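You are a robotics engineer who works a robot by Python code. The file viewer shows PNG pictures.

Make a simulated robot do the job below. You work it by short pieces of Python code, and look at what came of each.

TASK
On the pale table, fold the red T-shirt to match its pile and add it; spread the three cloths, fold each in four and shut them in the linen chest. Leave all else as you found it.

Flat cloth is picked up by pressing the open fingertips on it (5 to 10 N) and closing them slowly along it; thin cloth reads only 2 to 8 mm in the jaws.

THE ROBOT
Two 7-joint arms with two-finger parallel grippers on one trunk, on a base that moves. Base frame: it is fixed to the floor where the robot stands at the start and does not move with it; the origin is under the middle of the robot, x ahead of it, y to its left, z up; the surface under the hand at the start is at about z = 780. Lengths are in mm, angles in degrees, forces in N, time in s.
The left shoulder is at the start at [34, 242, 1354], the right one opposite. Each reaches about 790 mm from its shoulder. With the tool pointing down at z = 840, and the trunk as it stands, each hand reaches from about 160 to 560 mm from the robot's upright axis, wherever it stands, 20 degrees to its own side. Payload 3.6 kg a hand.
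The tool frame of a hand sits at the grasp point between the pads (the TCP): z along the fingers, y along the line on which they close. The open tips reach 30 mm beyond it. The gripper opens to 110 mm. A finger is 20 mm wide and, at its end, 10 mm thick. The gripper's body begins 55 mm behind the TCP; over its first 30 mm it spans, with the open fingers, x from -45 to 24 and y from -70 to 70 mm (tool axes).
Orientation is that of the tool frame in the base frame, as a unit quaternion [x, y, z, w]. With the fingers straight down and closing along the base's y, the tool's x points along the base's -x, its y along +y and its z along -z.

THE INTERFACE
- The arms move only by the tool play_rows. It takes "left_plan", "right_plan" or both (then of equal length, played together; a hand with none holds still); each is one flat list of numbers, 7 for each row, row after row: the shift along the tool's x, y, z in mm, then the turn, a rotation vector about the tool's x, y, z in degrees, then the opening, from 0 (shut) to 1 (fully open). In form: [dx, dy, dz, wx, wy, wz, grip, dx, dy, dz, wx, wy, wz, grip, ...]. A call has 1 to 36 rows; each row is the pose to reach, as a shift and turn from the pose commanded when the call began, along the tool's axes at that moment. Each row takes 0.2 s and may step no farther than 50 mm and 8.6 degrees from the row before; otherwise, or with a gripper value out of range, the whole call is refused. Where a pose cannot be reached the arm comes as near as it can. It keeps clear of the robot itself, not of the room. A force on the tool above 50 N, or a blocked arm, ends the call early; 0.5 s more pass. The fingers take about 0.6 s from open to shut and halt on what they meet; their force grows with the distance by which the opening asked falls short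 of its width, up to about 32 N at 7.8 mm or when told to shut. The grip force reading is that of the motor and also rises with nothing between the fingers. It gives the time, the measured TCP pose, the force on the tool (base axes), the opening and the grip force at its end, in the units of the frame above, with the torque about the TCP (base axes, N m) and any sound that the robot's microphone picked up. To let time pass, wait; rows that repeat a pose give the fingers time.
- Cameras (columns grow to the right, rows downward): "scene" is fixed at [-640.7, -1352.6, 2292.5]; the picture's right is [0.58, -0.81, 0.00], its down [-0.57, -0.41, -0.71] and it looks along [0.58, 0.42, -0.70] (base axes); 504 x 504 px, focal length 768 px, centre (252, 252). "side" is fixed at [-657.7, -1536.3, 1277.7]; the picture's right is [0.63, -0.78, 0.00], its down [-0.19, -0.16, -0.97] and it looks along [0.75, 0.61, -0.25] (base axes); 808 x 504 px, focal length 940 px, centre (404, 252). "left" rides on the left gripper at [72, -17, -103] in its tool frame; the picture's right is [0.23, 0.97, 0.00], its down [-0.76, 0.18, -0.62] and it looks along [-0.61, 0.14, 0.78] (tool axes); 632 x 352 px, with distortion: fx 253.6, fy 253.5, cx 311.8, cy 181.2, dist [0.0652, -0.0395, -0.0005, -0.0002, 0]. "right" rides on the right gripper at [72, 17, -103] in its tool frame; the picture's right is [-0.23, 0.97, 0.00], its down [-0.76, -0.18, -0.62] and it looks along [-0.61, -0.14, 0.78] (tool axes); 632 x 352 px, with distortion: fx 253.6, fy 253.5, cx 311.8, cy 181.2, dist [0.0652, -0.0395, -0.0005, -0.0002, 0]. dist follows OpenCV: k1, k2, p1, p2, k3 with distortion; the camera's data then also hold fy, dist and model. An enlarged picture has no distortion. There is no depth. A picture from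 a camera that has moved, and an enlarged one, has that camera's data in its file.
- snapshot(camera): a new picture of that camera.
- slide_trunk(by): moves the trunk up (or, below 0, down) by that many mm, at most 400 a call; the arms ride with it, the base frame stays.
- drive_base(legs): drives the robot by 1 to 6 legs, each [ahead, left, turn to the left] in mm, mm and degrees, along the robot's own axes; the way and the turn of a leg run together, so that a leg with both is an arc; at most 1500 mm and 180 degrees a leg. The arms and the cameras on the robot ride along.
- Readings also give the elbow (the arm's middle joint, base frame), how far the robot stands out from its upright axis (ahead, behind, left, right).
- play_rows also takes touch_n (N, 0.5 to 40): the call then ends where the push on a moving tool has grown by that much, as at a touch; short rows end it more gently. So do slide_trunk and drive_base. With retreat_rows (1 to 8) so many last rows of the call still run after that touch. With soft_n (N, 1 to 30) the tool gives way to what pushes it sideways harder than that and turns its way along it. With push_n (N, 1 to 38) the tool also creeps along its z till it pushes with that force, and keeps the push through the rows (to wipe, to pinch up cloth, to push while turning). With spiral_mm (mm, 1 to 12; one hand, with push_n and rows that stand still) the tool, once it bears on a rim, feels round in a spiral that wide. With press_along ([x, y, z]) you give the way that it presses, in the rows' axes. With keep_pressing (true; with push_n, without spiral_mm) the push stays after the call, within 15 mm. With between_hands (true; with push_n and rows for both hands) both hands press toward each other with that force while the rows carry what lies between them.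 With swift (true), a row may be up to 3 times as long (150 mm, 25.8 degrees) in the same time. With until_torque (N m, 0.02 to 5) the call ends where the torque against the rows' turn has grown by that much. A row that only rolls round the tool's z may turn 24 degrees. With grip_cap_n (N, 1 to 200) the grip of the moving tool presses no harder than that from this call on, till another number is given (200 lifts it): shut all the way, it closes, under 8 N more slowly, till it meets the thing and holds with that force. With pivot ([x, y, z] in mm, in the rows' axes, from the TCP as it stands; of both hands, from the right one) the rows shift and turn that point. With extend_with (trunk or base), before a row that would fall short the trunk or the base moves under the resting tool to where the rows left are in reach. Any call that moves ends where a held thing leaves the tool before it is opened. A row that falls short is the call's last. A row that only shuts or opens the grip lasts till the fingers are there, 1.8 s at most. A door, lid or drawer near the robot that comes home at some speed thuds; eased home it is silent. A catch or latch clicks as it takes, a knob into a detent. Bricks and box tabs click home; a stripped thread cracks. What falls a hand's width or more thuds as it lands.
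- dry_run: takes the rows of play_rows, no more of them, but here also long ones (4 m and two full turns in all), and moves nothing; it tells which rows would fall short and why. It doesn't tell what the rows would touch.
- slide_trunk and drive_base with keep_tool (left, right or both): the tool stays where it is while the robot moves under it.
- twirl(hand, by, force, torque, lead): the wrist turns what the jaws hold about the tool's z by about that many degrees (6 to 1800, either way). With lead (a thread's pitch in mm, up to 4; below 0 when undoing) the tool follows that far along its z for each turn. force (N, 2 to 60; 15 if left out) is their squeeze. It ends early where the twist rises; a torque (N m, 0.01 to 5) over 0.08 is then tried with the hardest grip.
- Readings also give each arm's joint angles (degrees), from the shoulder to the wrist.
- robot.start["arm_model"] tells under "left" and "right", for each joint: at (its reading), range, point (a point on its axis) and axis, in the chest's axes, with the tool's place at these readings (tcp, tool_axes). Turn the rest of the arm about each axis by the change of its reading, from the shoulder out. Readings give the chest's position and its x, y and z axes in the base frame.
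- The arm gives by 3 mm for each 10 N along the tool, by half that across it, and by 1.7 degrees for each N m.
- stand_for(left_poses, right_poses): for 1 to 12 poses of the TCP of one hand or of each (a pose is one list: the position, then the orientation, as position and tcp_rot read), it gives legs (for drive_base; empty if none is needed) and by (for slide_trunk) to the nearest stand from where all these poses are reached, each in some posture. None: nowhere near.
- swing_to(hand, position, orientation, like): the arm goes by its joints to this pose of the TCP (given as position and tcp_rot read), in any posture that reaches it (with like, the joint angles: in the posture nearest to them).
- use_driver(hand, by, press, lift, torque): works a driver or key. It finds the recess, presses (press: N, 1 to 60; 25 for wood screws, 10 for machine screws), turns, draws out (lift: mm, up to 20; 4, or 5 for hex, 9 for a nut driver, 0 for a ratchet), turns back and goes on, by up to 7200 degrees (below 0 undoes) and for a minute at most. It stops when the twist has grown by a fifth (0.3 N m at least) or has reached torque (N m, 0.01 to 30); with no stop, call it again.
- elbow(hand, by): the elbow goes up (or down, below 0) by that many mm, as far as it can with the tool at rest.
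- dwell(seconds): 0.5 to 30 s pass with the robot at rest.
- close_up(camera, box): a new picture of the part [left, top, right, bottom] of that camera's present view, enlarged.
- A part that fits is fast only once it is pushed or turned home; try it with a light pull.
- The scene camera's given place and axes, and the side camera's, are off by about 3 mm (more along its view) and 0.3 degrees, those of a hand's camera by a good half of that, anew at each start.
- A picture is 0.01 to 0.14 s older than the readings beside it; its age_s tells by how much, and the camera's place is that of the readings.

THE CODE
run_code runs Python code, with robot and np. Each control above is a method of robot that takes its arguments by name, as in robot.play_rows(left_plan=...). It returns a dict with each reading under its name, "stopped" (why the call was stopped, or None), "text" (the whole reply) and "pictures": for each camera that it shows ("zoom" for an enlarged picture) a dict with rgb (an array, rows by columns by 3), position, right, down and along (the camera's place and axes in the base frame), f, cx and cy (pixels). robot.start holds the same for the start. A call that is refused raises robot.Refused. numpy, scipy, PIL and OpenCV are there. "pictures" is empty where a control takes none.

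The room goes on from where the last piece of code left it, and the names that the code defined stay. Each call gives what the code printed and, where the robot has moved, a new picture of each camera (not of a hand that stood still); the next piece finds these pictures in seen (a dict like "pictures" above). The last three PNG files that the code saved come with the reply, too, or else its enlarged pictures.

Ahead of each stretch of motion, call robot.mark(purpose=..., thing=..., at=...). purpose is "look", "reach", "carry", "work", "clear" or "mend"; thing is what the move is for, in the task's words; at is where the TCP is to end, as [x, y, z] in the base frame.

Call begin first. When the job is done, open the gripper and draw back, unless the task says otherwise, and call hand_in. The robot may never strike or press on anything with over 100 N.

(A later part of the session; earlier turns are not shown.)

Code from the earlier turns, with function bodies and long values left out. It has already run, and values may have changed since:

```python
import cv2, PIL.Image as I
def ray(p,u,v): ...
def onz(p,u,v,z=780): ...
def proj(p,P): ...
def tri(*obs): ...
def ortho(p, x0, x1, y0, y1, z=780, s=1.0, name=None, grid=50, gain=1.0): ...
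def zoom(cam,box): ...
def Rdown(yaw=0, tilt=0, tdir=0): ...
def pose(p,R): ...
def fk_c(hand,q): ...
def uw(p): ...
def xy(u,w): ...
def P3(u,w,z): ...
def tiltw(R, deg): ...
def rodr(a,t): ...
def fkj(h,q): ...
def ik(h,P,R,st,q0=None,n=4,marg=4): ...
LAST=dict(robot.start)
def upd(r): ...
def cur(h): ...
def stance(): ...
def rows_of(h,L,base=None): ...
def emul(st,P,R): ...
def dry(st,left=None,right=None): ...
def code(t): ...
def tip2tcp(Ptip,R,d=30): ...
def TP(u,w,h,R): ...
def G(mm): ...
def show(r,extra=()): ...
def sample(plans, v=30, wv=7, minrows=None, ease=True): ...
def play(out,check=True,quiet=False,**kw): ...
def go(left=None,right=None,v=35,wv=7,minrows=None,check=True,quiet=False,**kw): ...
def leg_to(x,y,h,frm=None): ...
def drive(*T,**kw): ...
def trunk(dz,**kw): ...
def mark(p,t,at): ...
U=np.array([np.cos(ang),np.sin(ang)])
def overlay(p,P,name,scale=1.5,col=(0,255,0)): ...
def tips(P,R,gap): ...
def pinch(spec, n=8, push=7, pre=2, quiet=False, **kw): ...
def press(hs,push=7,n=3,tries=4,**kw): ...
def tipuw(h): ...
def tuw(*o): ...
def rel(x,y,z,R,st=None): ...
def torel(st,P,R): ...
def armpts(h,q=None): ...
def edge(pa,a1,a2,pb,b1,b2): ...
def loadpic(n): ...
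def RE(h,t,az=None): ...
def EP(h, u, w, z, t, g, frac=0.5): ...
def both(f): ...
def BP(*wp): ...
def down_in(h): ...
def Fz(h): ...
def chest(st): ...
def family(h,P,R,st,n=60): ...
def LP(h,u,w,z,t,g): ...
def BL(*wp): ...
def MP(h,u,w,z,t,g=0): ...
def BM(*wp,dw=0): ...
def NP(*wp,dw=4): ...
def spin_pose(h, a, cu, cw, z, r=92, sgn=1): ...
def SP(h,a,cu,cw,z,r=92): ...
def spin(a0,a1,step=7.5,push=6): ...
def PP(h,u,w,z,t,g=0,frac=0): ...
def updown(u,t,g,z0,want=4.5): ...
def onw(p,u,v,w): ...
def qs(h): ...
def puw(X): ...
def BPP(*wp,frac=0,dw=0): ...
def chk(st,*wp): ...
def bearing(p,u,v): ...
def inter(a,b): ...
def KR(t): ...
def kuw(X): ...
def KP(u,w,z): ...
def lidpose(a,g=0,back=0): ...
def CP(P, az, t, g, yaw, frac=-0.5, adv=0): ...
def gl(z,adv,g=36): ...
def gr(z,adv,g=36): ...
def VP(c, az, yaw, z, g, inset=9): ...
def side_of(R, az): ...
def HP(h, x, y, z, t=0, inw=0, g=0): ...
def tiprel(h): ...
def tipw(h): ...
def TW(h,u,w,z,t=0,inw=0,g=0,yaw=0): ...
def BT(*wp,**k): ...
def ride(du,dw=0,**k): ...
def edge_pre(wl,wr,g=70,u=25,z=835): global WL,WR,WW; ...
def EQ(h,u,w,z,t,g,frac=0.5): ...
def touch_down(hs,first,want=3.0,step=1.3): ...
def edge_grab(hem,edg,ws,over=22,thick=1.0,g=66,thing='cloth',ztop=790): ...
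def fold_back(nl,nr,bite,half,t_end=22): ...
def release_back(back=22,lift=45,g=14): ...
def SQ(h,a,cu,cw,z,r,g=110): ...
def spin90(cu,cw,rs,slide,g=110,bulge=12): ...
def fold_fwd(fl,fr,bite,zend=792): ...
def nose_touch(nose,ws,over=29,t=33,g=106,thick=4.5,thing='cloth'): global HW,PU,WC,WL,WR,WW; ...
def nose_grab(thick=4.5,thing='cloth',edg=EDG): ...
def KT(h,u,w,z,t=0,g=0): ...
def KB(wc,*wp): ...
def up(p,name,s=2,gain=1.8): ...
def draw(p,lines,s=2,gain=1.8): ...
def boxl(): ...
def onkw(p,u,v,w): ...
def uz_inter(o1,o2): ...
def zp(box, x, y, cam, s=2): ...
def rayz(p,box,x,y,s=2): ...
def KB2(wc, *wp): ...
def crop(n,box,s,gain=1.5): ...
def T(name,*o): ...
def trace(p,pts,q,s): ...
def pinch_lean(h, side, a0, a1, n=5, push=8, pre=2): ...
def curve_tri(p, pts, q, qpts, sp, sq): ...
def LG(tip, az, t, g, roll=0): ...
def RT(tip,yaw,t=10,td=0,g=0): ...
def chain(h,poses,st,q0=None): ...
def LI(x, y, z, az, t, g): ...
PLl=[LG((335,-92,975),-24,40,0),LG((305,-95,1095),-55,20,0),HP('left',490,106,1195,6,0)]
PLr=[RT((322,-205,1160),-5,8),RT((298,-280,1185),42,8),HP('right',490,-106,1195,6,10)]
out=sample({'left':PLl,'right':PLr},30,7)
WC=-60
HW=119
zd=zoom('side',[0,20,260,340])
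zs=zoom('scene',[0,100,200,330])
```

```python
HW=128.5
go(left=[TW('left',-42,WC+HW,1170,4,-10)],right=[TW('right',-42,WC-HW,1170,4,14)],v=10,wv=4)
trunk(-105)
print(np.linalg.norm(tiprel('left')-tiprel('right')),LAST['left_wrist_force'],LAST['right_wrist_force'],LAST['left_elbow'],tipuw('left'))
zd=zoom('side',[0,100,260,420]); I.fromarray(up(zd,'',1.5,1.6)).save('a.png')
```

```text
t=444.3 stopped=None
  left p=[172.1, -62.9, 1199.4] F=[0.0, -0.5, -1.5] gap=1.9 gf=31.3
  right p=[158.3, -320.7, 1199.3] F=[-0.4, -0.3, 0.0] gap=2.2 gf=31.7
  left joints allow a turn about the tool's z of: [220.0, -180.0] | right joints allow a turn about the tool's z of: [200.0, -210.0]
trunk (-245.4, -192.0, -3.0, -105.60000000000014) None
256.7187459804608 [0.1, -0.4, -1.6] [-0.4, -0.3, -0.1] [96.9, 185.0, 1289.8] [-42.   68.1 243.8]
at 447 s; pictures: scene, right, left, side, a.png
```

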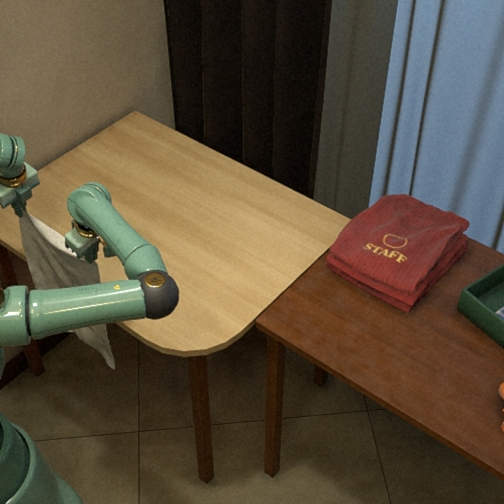

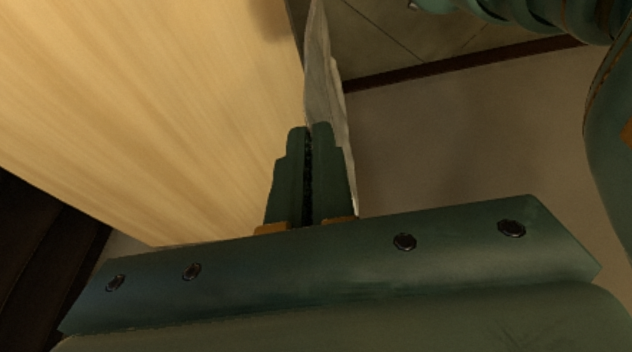

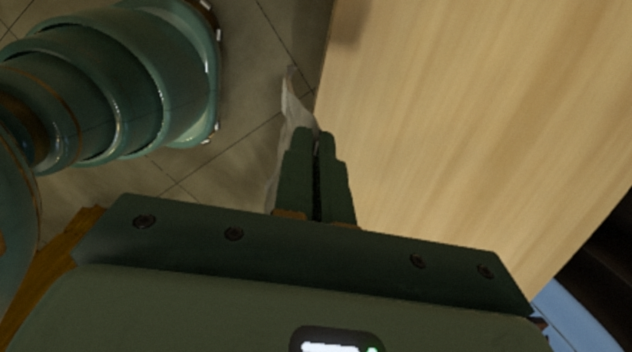

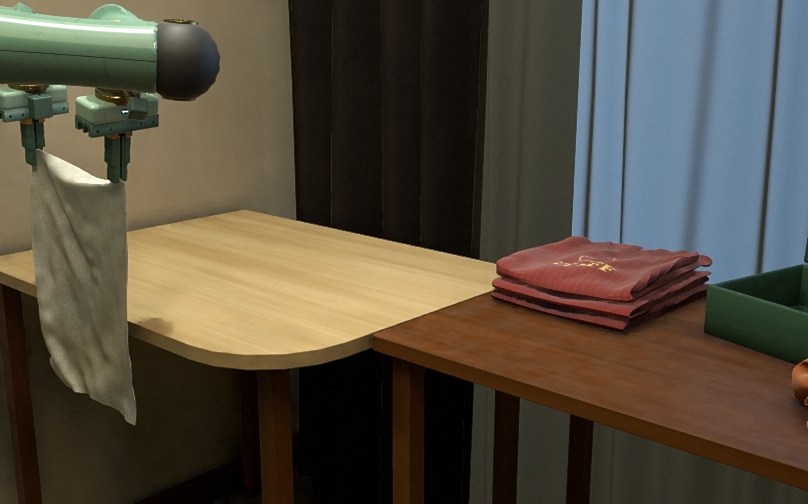

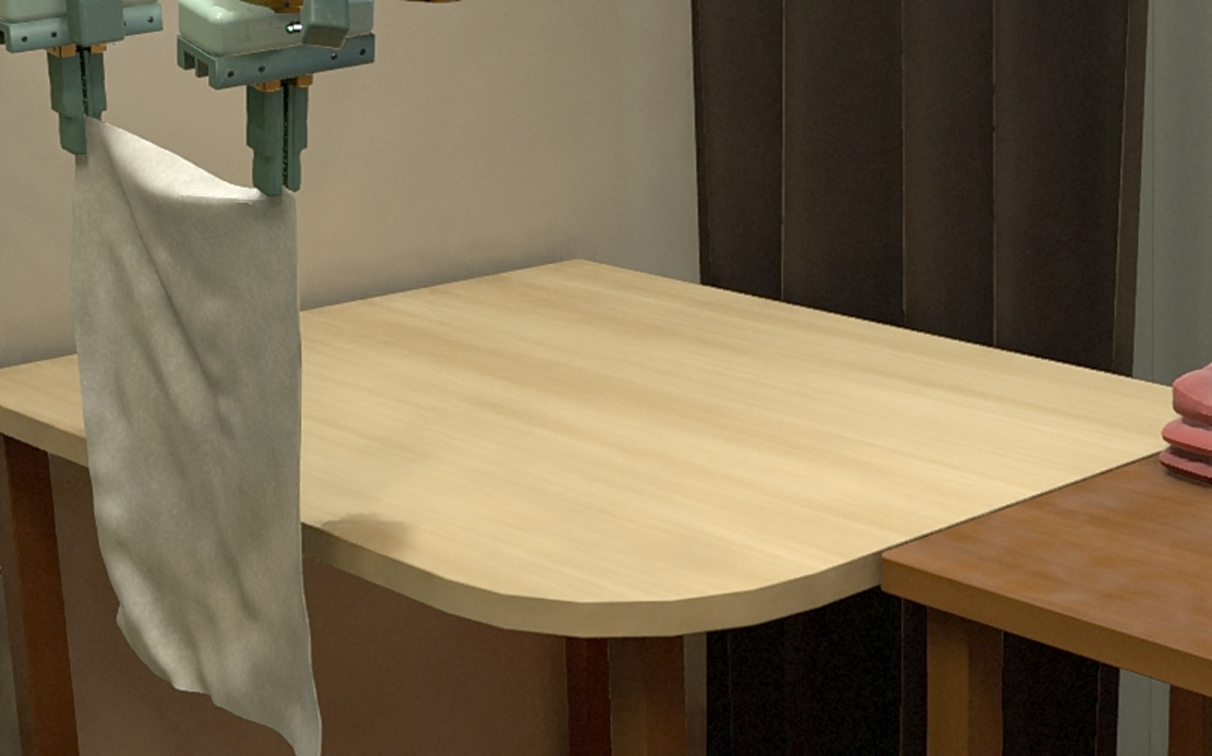

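```python
HW=131.5
go(left=[TW('left',-36,WC+HW,900,3,-7),TW('left',10,WC+HW,830,0,-4),TW('left',75,WC+HW,812,0,-3)],right=[TW('right',-36,WC-HW,900,3,9),TW('right',10,WC-HW,830,0,5),TW('right',75,WC-HW,812,0,3)],v=[32,26,24])
mark('work','white cloth, spread',np.r_[xy(343,WC-HW),842])
ride(268)
print(tipuw('left'),tipuw('right'),LAST['left_wrist_force'],LAST['right_wrist_force'],LAST['left_elbow'])
zd=zoom('side',[0,170,330,400]); I.fromarray(up(zd,'',1.5,1.6)).save('a.png')
```

```text
t=451.5 stopped=None
  left p=[292.2, -61.0, 840.4] F=[-0.4, -1.2, -1.1] gap=1.9 gf=31.8
  right p=[277.1, -324.9, 841.8] F=[0.0, 0.7, 0.2] gap=2.2 gf=32.3
  left joints allow a turn about the tool's z of: [150.0, -190.0] | right joints allow a turn about the tool's z of: [190.0, -150.0]
base [23.4, -207.1, -2.7] stopped None [590.0, 310.0, 400.0, 380.0]
[344.7  73.2  26.9] [ 343.5 -191.2   28.5] [-0.4, -1.5, -1.2] [0.1, 1.0, 0.0] [371.1, 107.9, 1137.9]
at 456 s; pictures: scene, right, left, side, a.png
```

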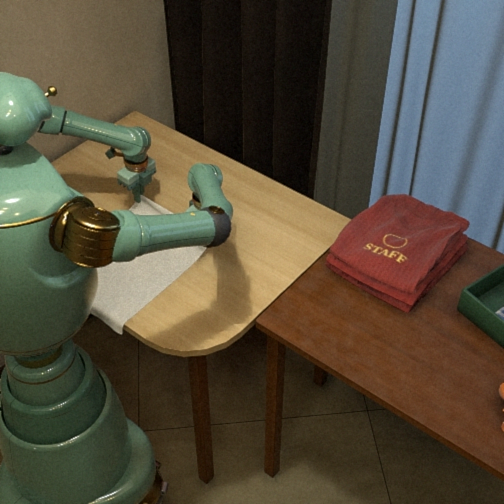

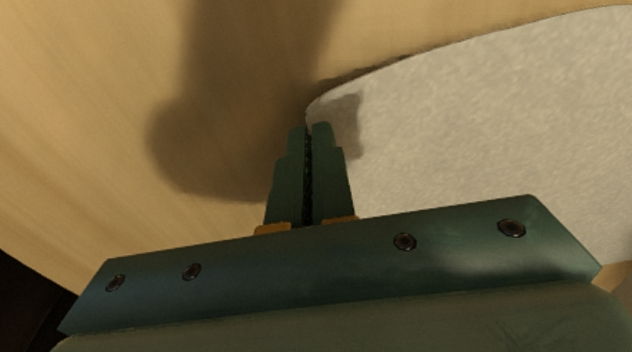

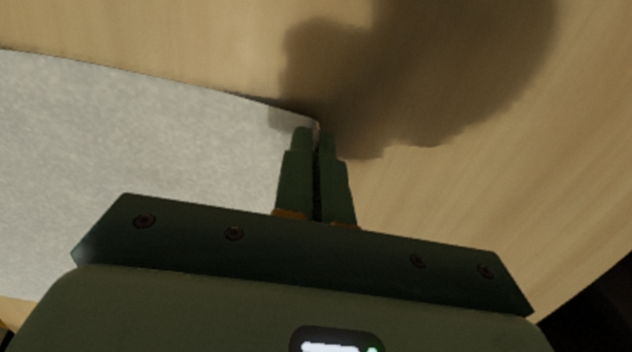

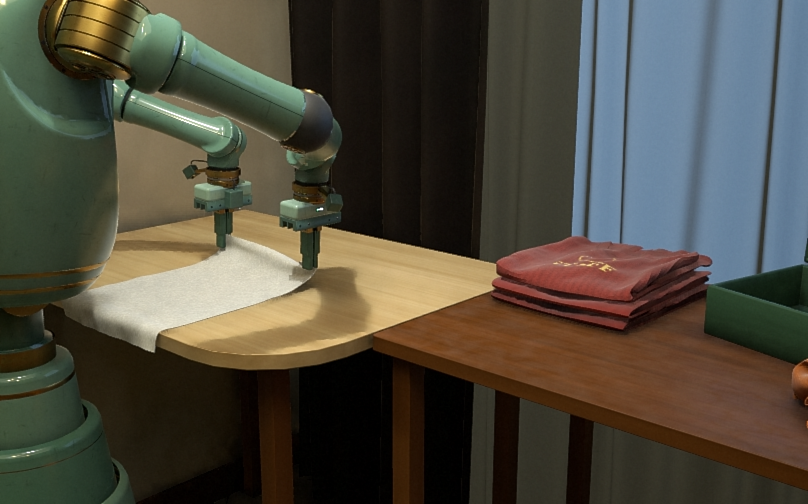

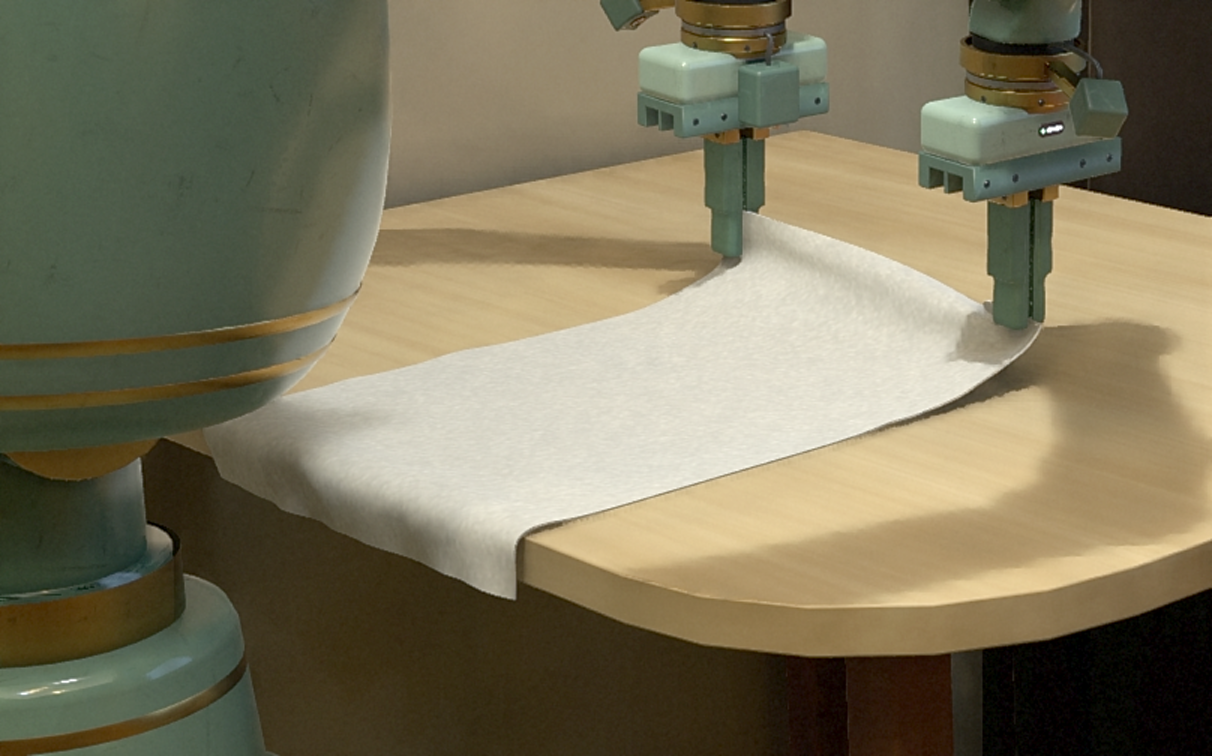

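```python
def onu(p,u,v,uu):
    d=ray(p,u,v); t=(uu-uw(p['position'])[0])/(d[:2]@U); X=p['position']+t*d; return np.r_[uw(X),X[2]].round(1)
print('R top',uw(onz(zd,530/1.5,530/1.5,783)),'R bottom',onu(zd,516/1.5,599/1.5,-3),'L bottom',onu(zd,222/1.5,478/1.5,-3), 'mid', onu(zd,350/1.5,537/1.5,-3))
print('L side',uw(onz(zd,290/1.5,398/1.5,783)),uw(onz(zd,600/1.5,322/1.5,783)),'R side',uw(onz(zd,850/1.5,436/1.5,783)))
```

```text
R top [   5.4 -208.1] R bottom [  -3.  -204.9  748.9] L bottom [ -3.   76.1 749.2] mid [ -3.  -53.7 745.5]
L side [44.7 82.6] [255.1  89.1] R side [ 208.  -204.4]
at 456 s; pictures: none, as the robot has not moved
```

```python
WC=-59; HW=131.5
def lay_release(u,bl,br,z=788):
    pl={}
    for h,s,b in(('left',1,bl),('right',-1,br)):
        w=WC+s*HW
        pl[h]=[TW(h,u-20,w,z+10,3),TW(h,u,w,z,6),TW(h,u+9,w,z+1,8,0,16),TW(h,u+b+12,w,z+1,14,0,16),TW(h,u+b+2,w,z+55,18,0,40)]
    return pl
pl=lay_release(397,30,20)
print(dry(None,**pl))
```

```text
every row is in reach
at 457 s; pictures: scene, side
```

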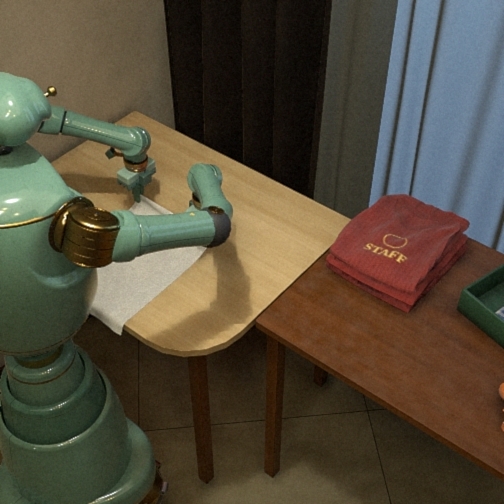

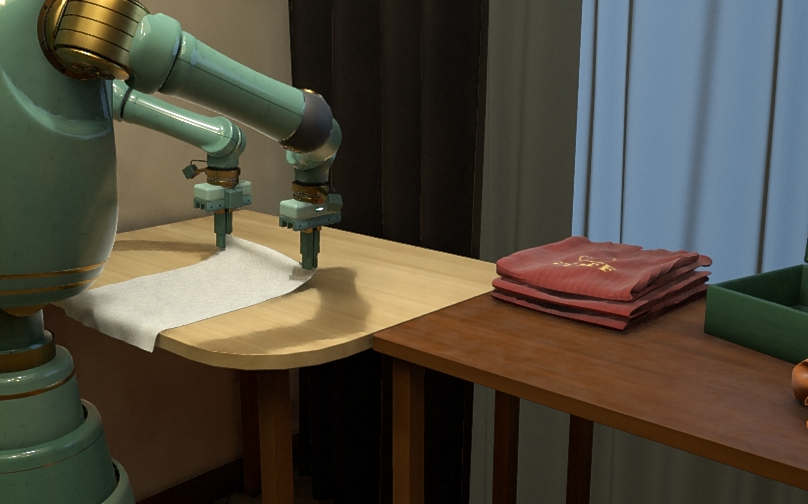

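```python
go(**{h:L[:2] for h,L in pl.items()},v=[18,12],quiet=True)
mark('clear','white cloth',pl['right'][-1][0])
go(**{h:L[2:] for h,L in pl.items()},v=[8,16,26],minrows=[2,1.5,1])
zd=zoom('side',[20,170,380,400]); I.fromarray(up(zd,'',1.5,1.6)).save('a.png')
```

```text
t=460.3 stopped=None
  left p=[634.5, -77.0, 871.1] F=[0.1, -0.6, -0.1] gap=40.0 gf=0.1
  right p=[611.7, -339.8, 871.2] F=[-0.2, -0.5, -0.5] gap=40.0 gf=0.0
  left joints allow a turn about the tool's z of: [150.0, -190.0] | right joints allow a turn about the tool's z of: [190.0, -160.0]
at 460 s; pictures: scene, right, left, side, a.png
```

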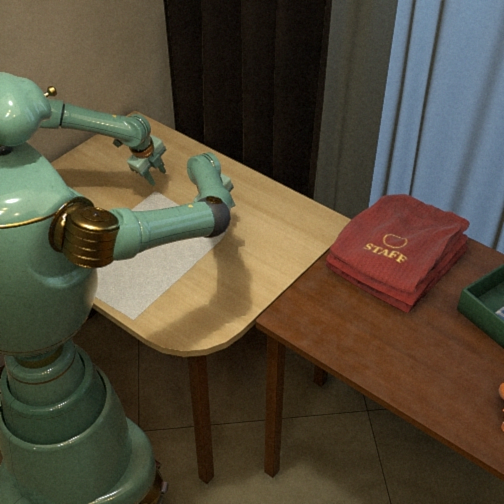

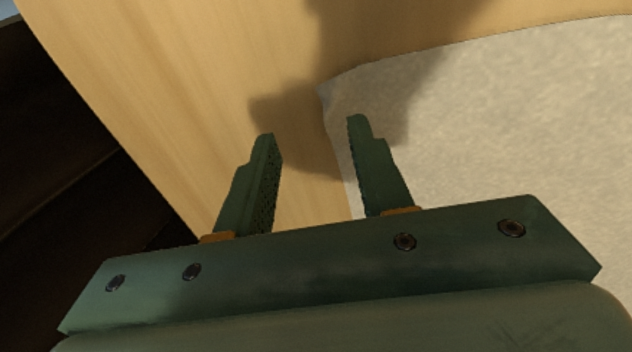

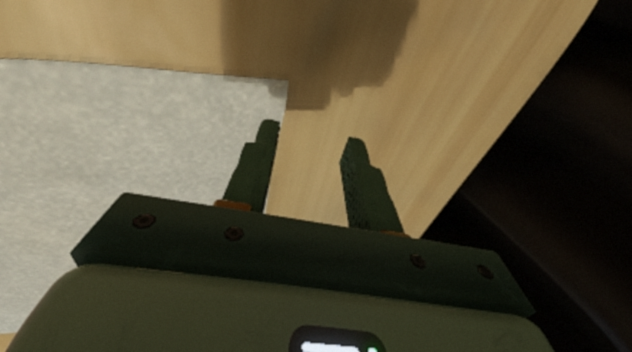

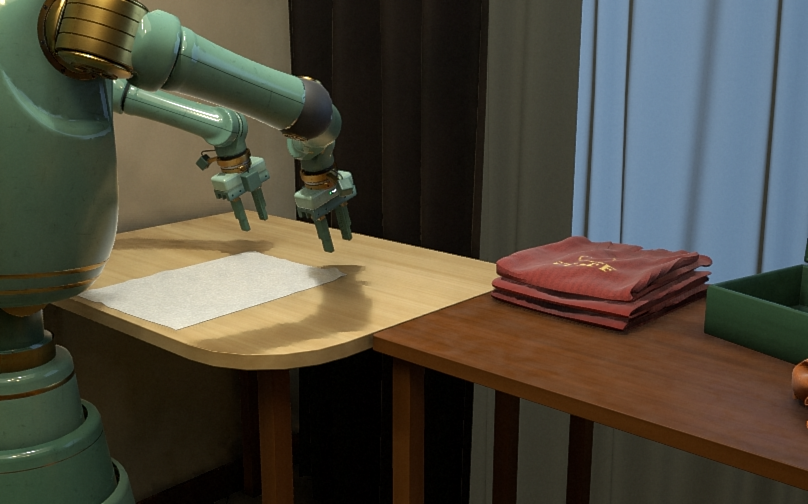

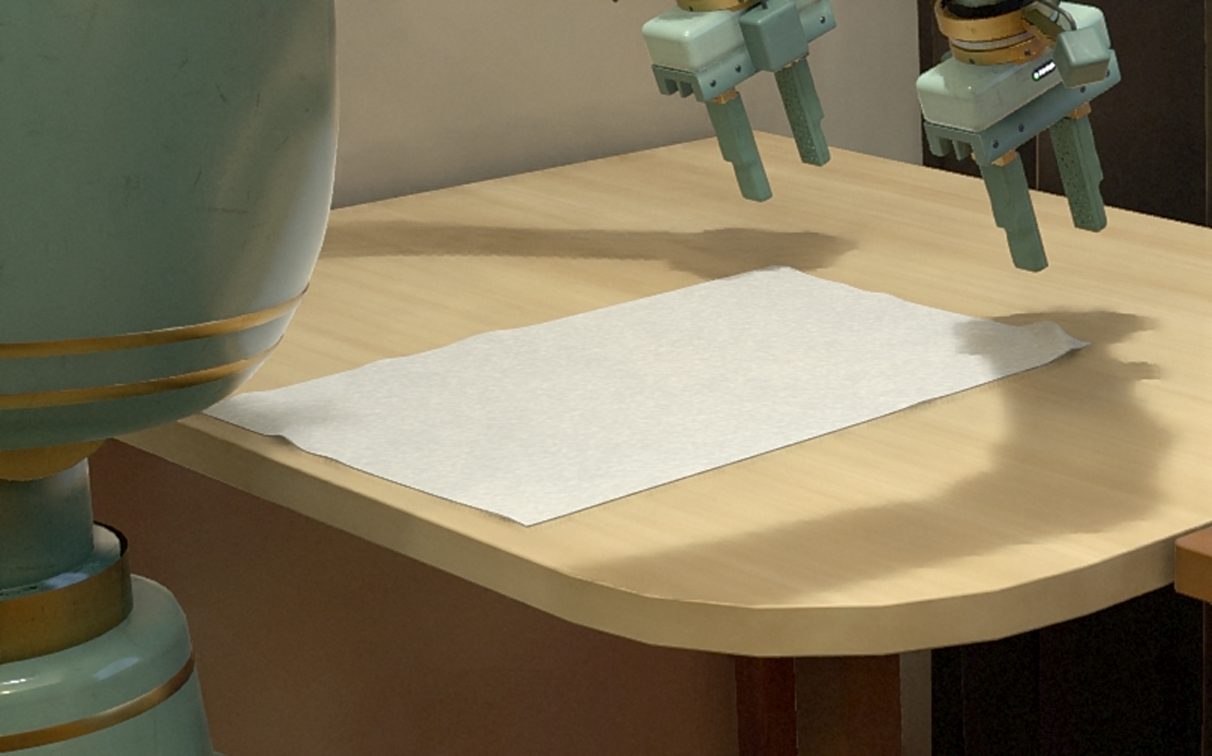

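```python
L_,R_=seen['left'],seen['right']
print('far L',uw(onz(L_,289,81,782)).round(1),'far R',uw(onz(R_,316,87,783)).round(1))
print('side cam: near L',uw(onz(zd,203/1.5,412/1.5,782)).round(1),'near R',uw(onz(zd,527/1.5,525/1.5,782)).round(1),'far R',uw(onz(zd,1090/1.5,345/1.5,783)).round(1),'far L',uw(onz(zd,780/1.5,266/1.5,782)).round(1))
mark('reach','white cloth, near corners',EQ('right',25,-188,790,50,66)[0])
trunk(-55)
b=xy(*(uw(np.array([-205,-190.]))*[1,0]+[0,-60])); print(b)
drive((b[0],b[1],-3))
print(tipuw('left'),tipuw('right'))
edge_pre(68,-188,g=66,u=22,z=830)
print(LAST['left_elbow'],LAST['left_joint angles'])
zl=zoom('left',[220,20,480,165]); I.fromarray(up(zl,'',2,1.4)).save('a.png')
zr=zoom('right',[150,20,410,165]); I.fromarray(up(zr,'',2,1.4)).save('b.png')
zs=zoom('scene',[40,170,260,340]); I.fromarray(up(zs,'',2,1.4)).save('c.png')
```

```text
far L [428.3  83.9] far R [ 432.8 -200.2]
side cam: near L [19.2 75.8] near R [  27.2 -216.8] far R [ 438.9 -192. ] far L [440.1  96.4]
trunk (23.2, -207.1, -2.7, -55.40000000000009) None
[-203.7 -166. ]
base [-207.9, -165.7, -3.0] stopped None [640.0, 290.0, 400.0, 360.0]
[199.   99.4 111. ] [ 188.4 -163.9  110.5]
[-10.1, 211.0, 1053.9] [32.1, 32.9, -87.5, 102.1, 2.2, -82.9, 29.5]
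at 466 s; pictures: scene, right, left, side, a.png, b.png, c.png
```

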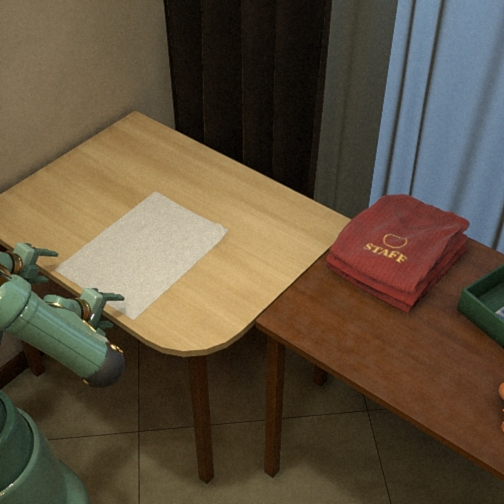

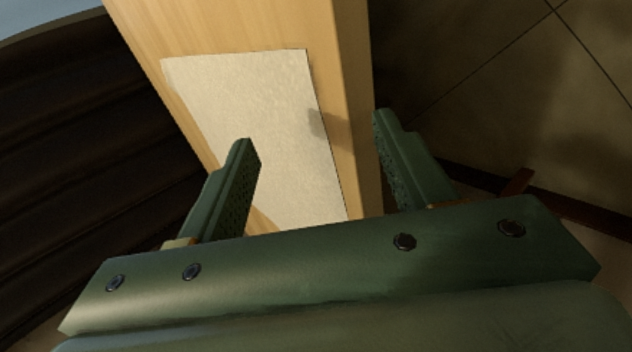

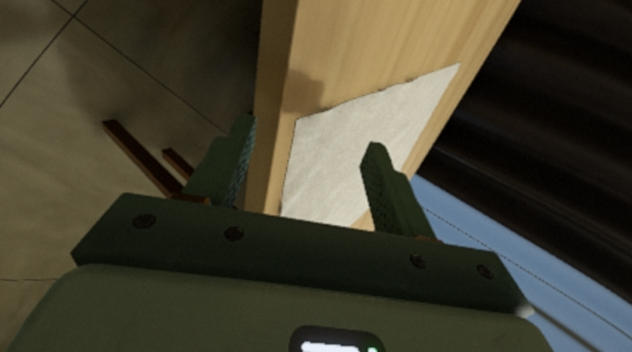

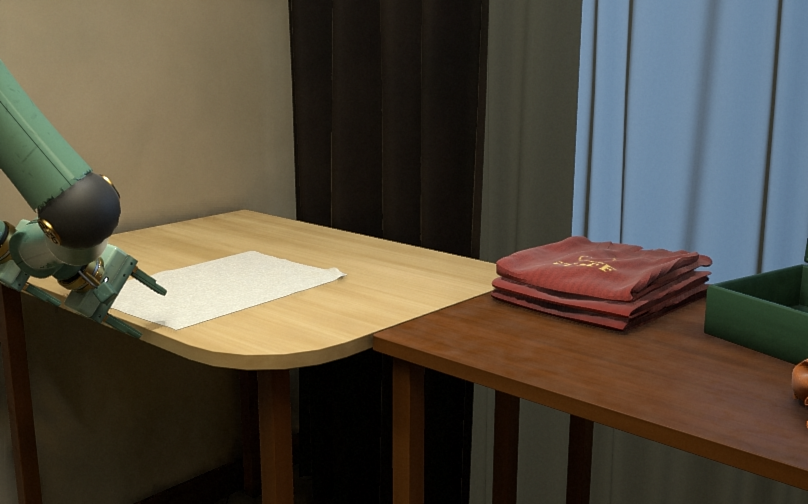

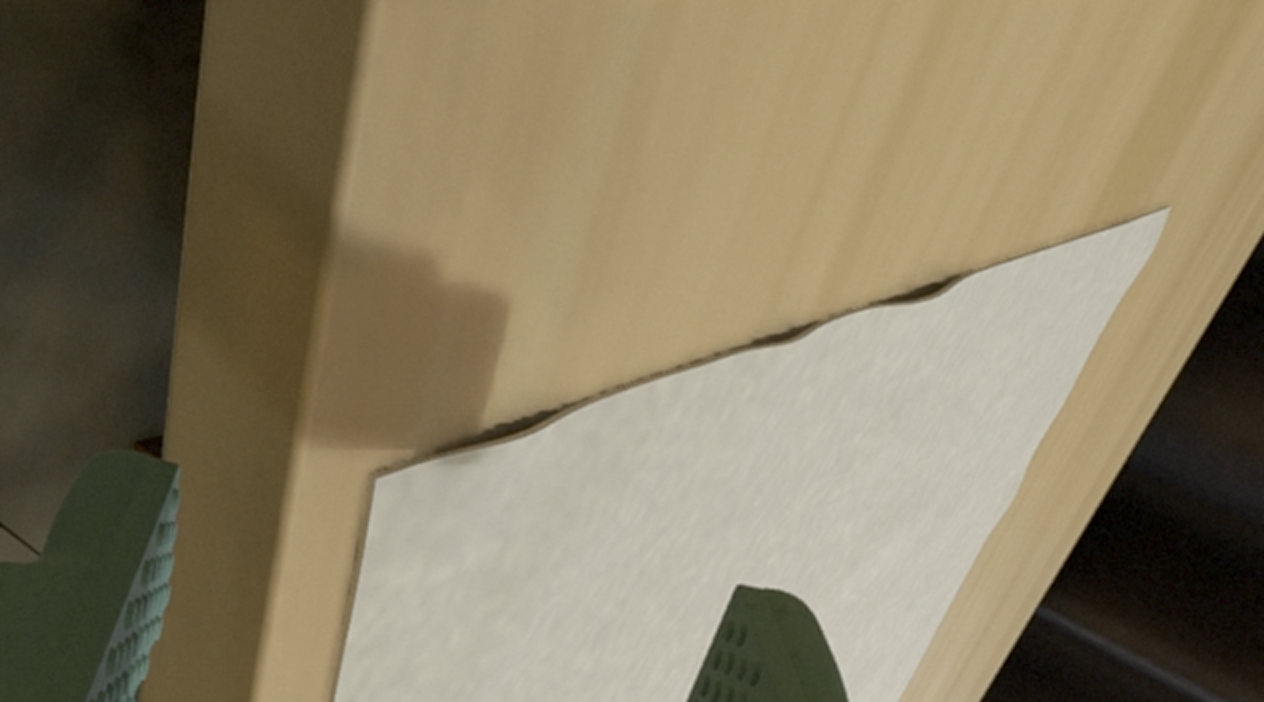

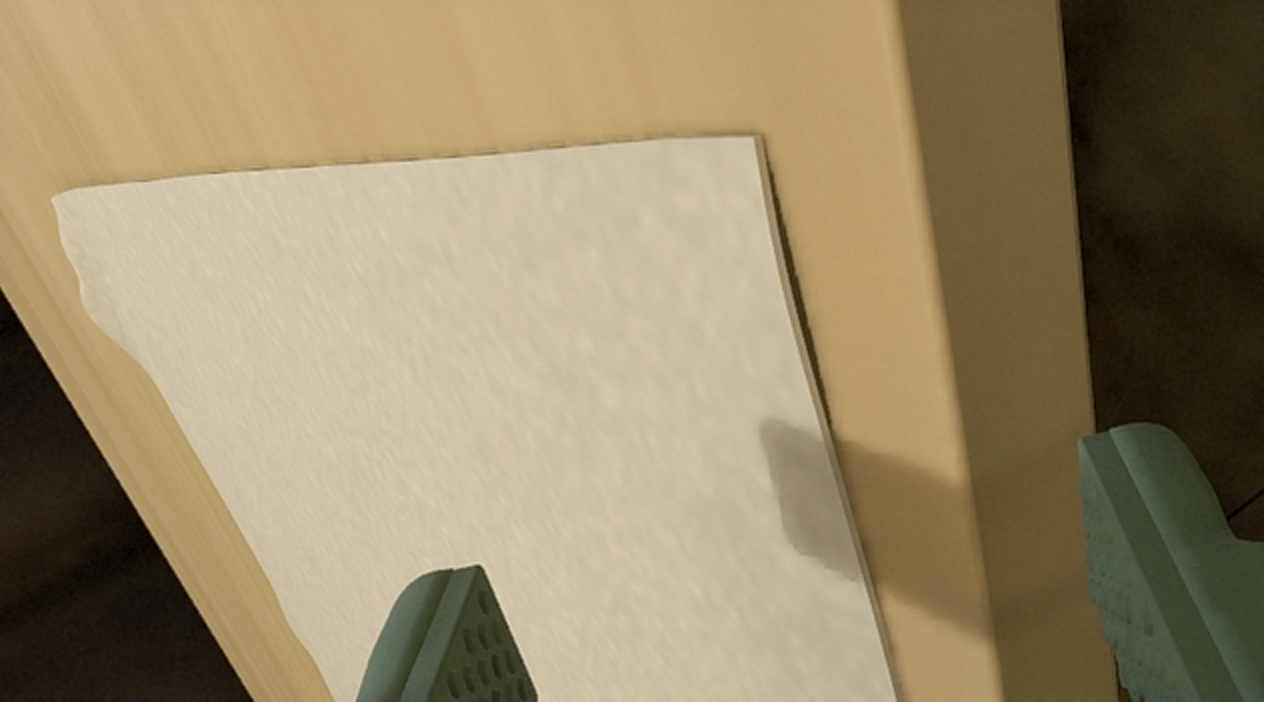

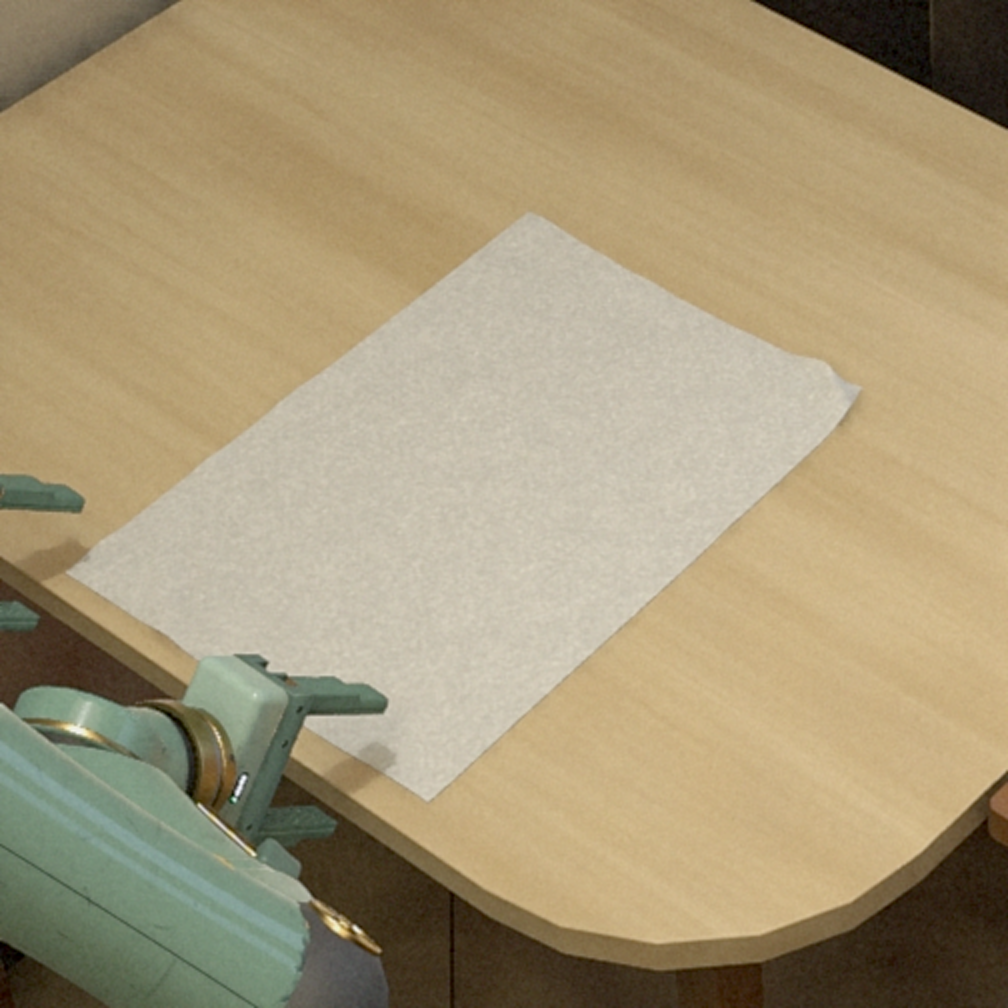

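```python
m=lambda p,x,y,z=782,s=2: uw(onz(p,x/s,y/s,z)).round(1)
print('L corner',m(zl,375,476),'hem',m(zl,335,700),'edge',m(zl,300,450,781),m(zl,255,690,781),'far',m(zl,1168,208))
print('R corner',m(zr,755,137),'hem',m(zr,830,460),m(zr,890,690),'edge',m(zr,912,137,781),m(zr,995,690,781),'far',m(zr,53,200,784))
print('scene',[m(zs,*a).tolist() for a in((67,573),(428,801),(861,387),(531,212))])
```

```text
L corner [13.4 67.3] hem [15.2 29. ] edge [-1.1 73.4] [-2. 37.] far [433.6  83.7]
R corner [  18.  -229.8] hem [  17.5 -188.8] [  15.3 -150.8] edge [  -7.2 -229.6] [  -6.7 -158.6] far [ 427.6 -207.5]
scene [[21.7, 73.8], [29.5, -222.0], [444.5, -191.7], [438.6, 90.4]]
at 466 s; pictures: none, as the robot has not moved
```

```python
WW={'left':50,'right':-213}; WL,WR=50,-213; WC=(WL+WR)/2; HW=(WL-WR)/2
edge_grab({'left':14.5,'right':17.5},{'left':-1,'right':-7},WW,over=22,thick=1.0,g=72,thing='white cloth')
zl=zoom('left',[220,40,480,185]); I.fromarray(up(zl,'',2,1.5)).save('a.png')
zr=zoom('right',[150,40,410,185]); I.fromarray(up(zr,'',2,1.5)).save('b.png')
```

```text
touch 1 {'left': 3.7, 'right': 2.9} [773.9, 774.1]
t=473.6 stopped=None
  left p=[184.0, -75.2, 801.0] F=[1.3, -2.3, 3.0] gap=2.2 gf=31.5
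  right p=[164.2, -338.2, 800.5] F=[-0.6, -2.1, -0.2] gap=1.9 gf=32.6
  left joints allow a turn about the tool's z of: [260.0, -200.0] | right joints allow a turn about the tool's z of: [220.0, -250.0]
at 474 s; pictures: scene, right, left, side, a.png, b.png
```

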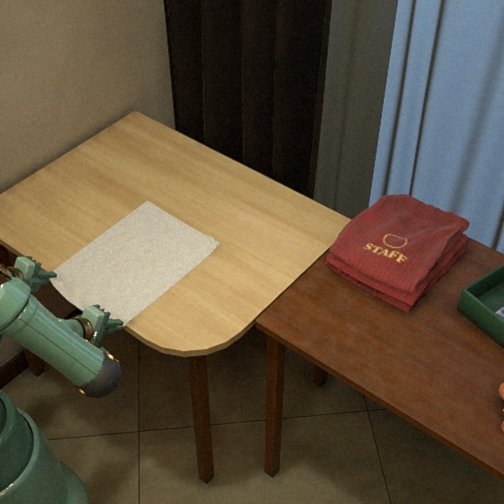

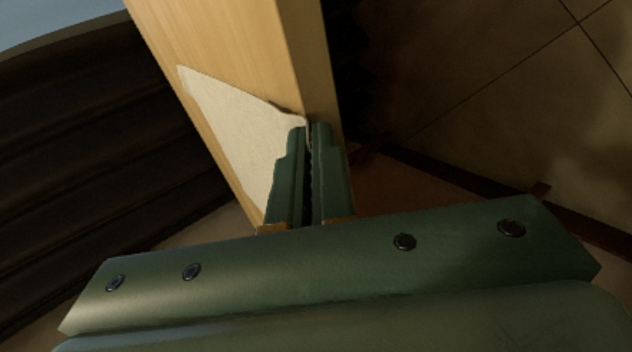

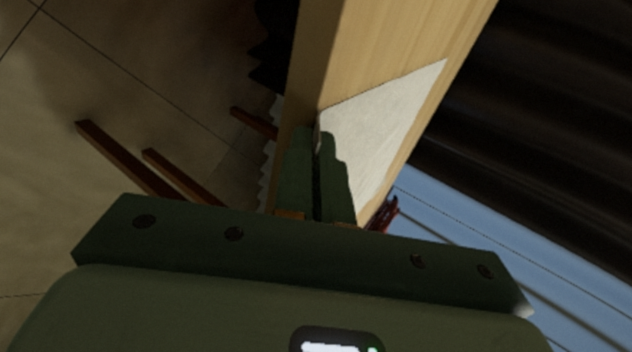

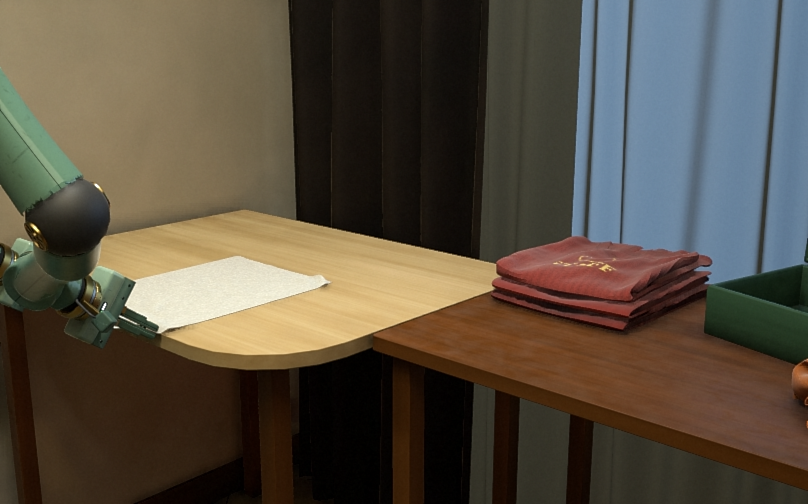

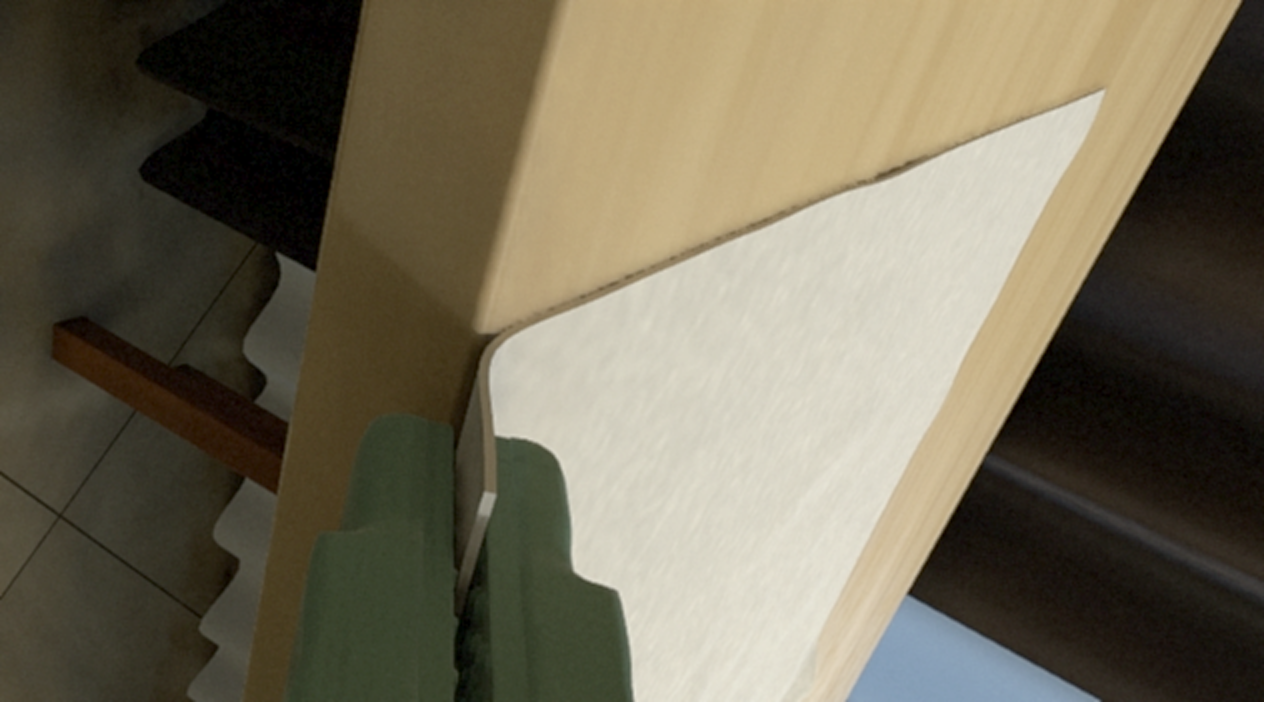

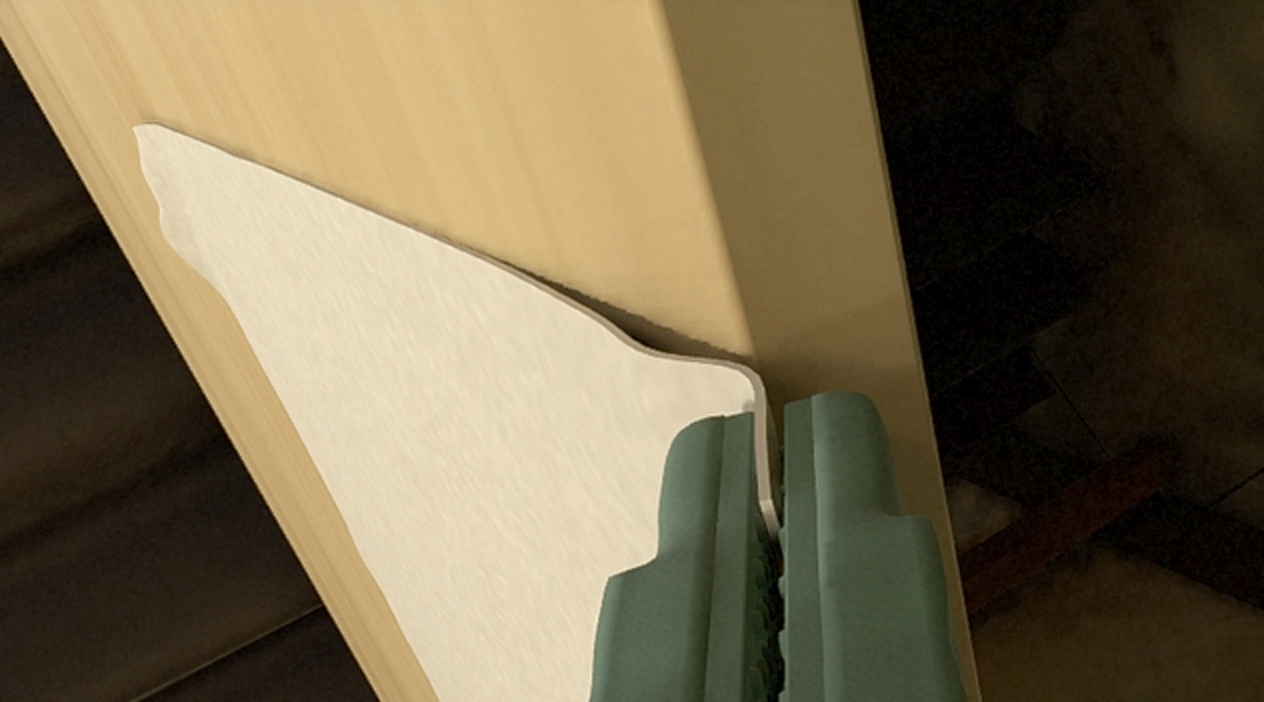

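```python
mark('work','white cloth, fold in half',np.r_[xy(250,-195),822])
WC=-64; HW=131.5
go(**BT((-6,830,42),(14,905,18),(32,965,4)),v=[20,28,28],quiet=True)
b=xy(uw(np.array([-25,-170.]))[0],-60); drive((b[0],b[1],-3),keep_tool='both')
print(tipuw('left'),tipuw('right'),LAST['left_elbow'],LAST['left_joint angles'],LAST['left_wrist_force'],LAST['right_wrist_force'])
zl=zoom('left',[300,0,632,185]); I.fromarray(up(zl,'',2,1.4)).save('a.png')
zr=zoom('right',[0,0,332,185]); I.fromarray(up(zr,'',2,1.4)).save('b.png')
zd=zoom('side',[40,120,340,360]); I.fromarray(up(zd,'',1.5,1.5)).save('c.png')
```

```text
base [-24.7, -176.3, -3.0] stopped None [330.0, 320.0, 480.0, 480.0]
[ 33.6  67.5 181.3] [  32.9 -195.3  182.1] [255.0, 225.3, 1148.2] [57.5, 38.8, -82.5, 139.2, 100.2, -125.6, 49.3] [-0.1, 0.1, -0.4] [0.1, 0.0, 0.0]
at 480 s; pictures: scene, right, left, side, a.png, b.png, c.png
```

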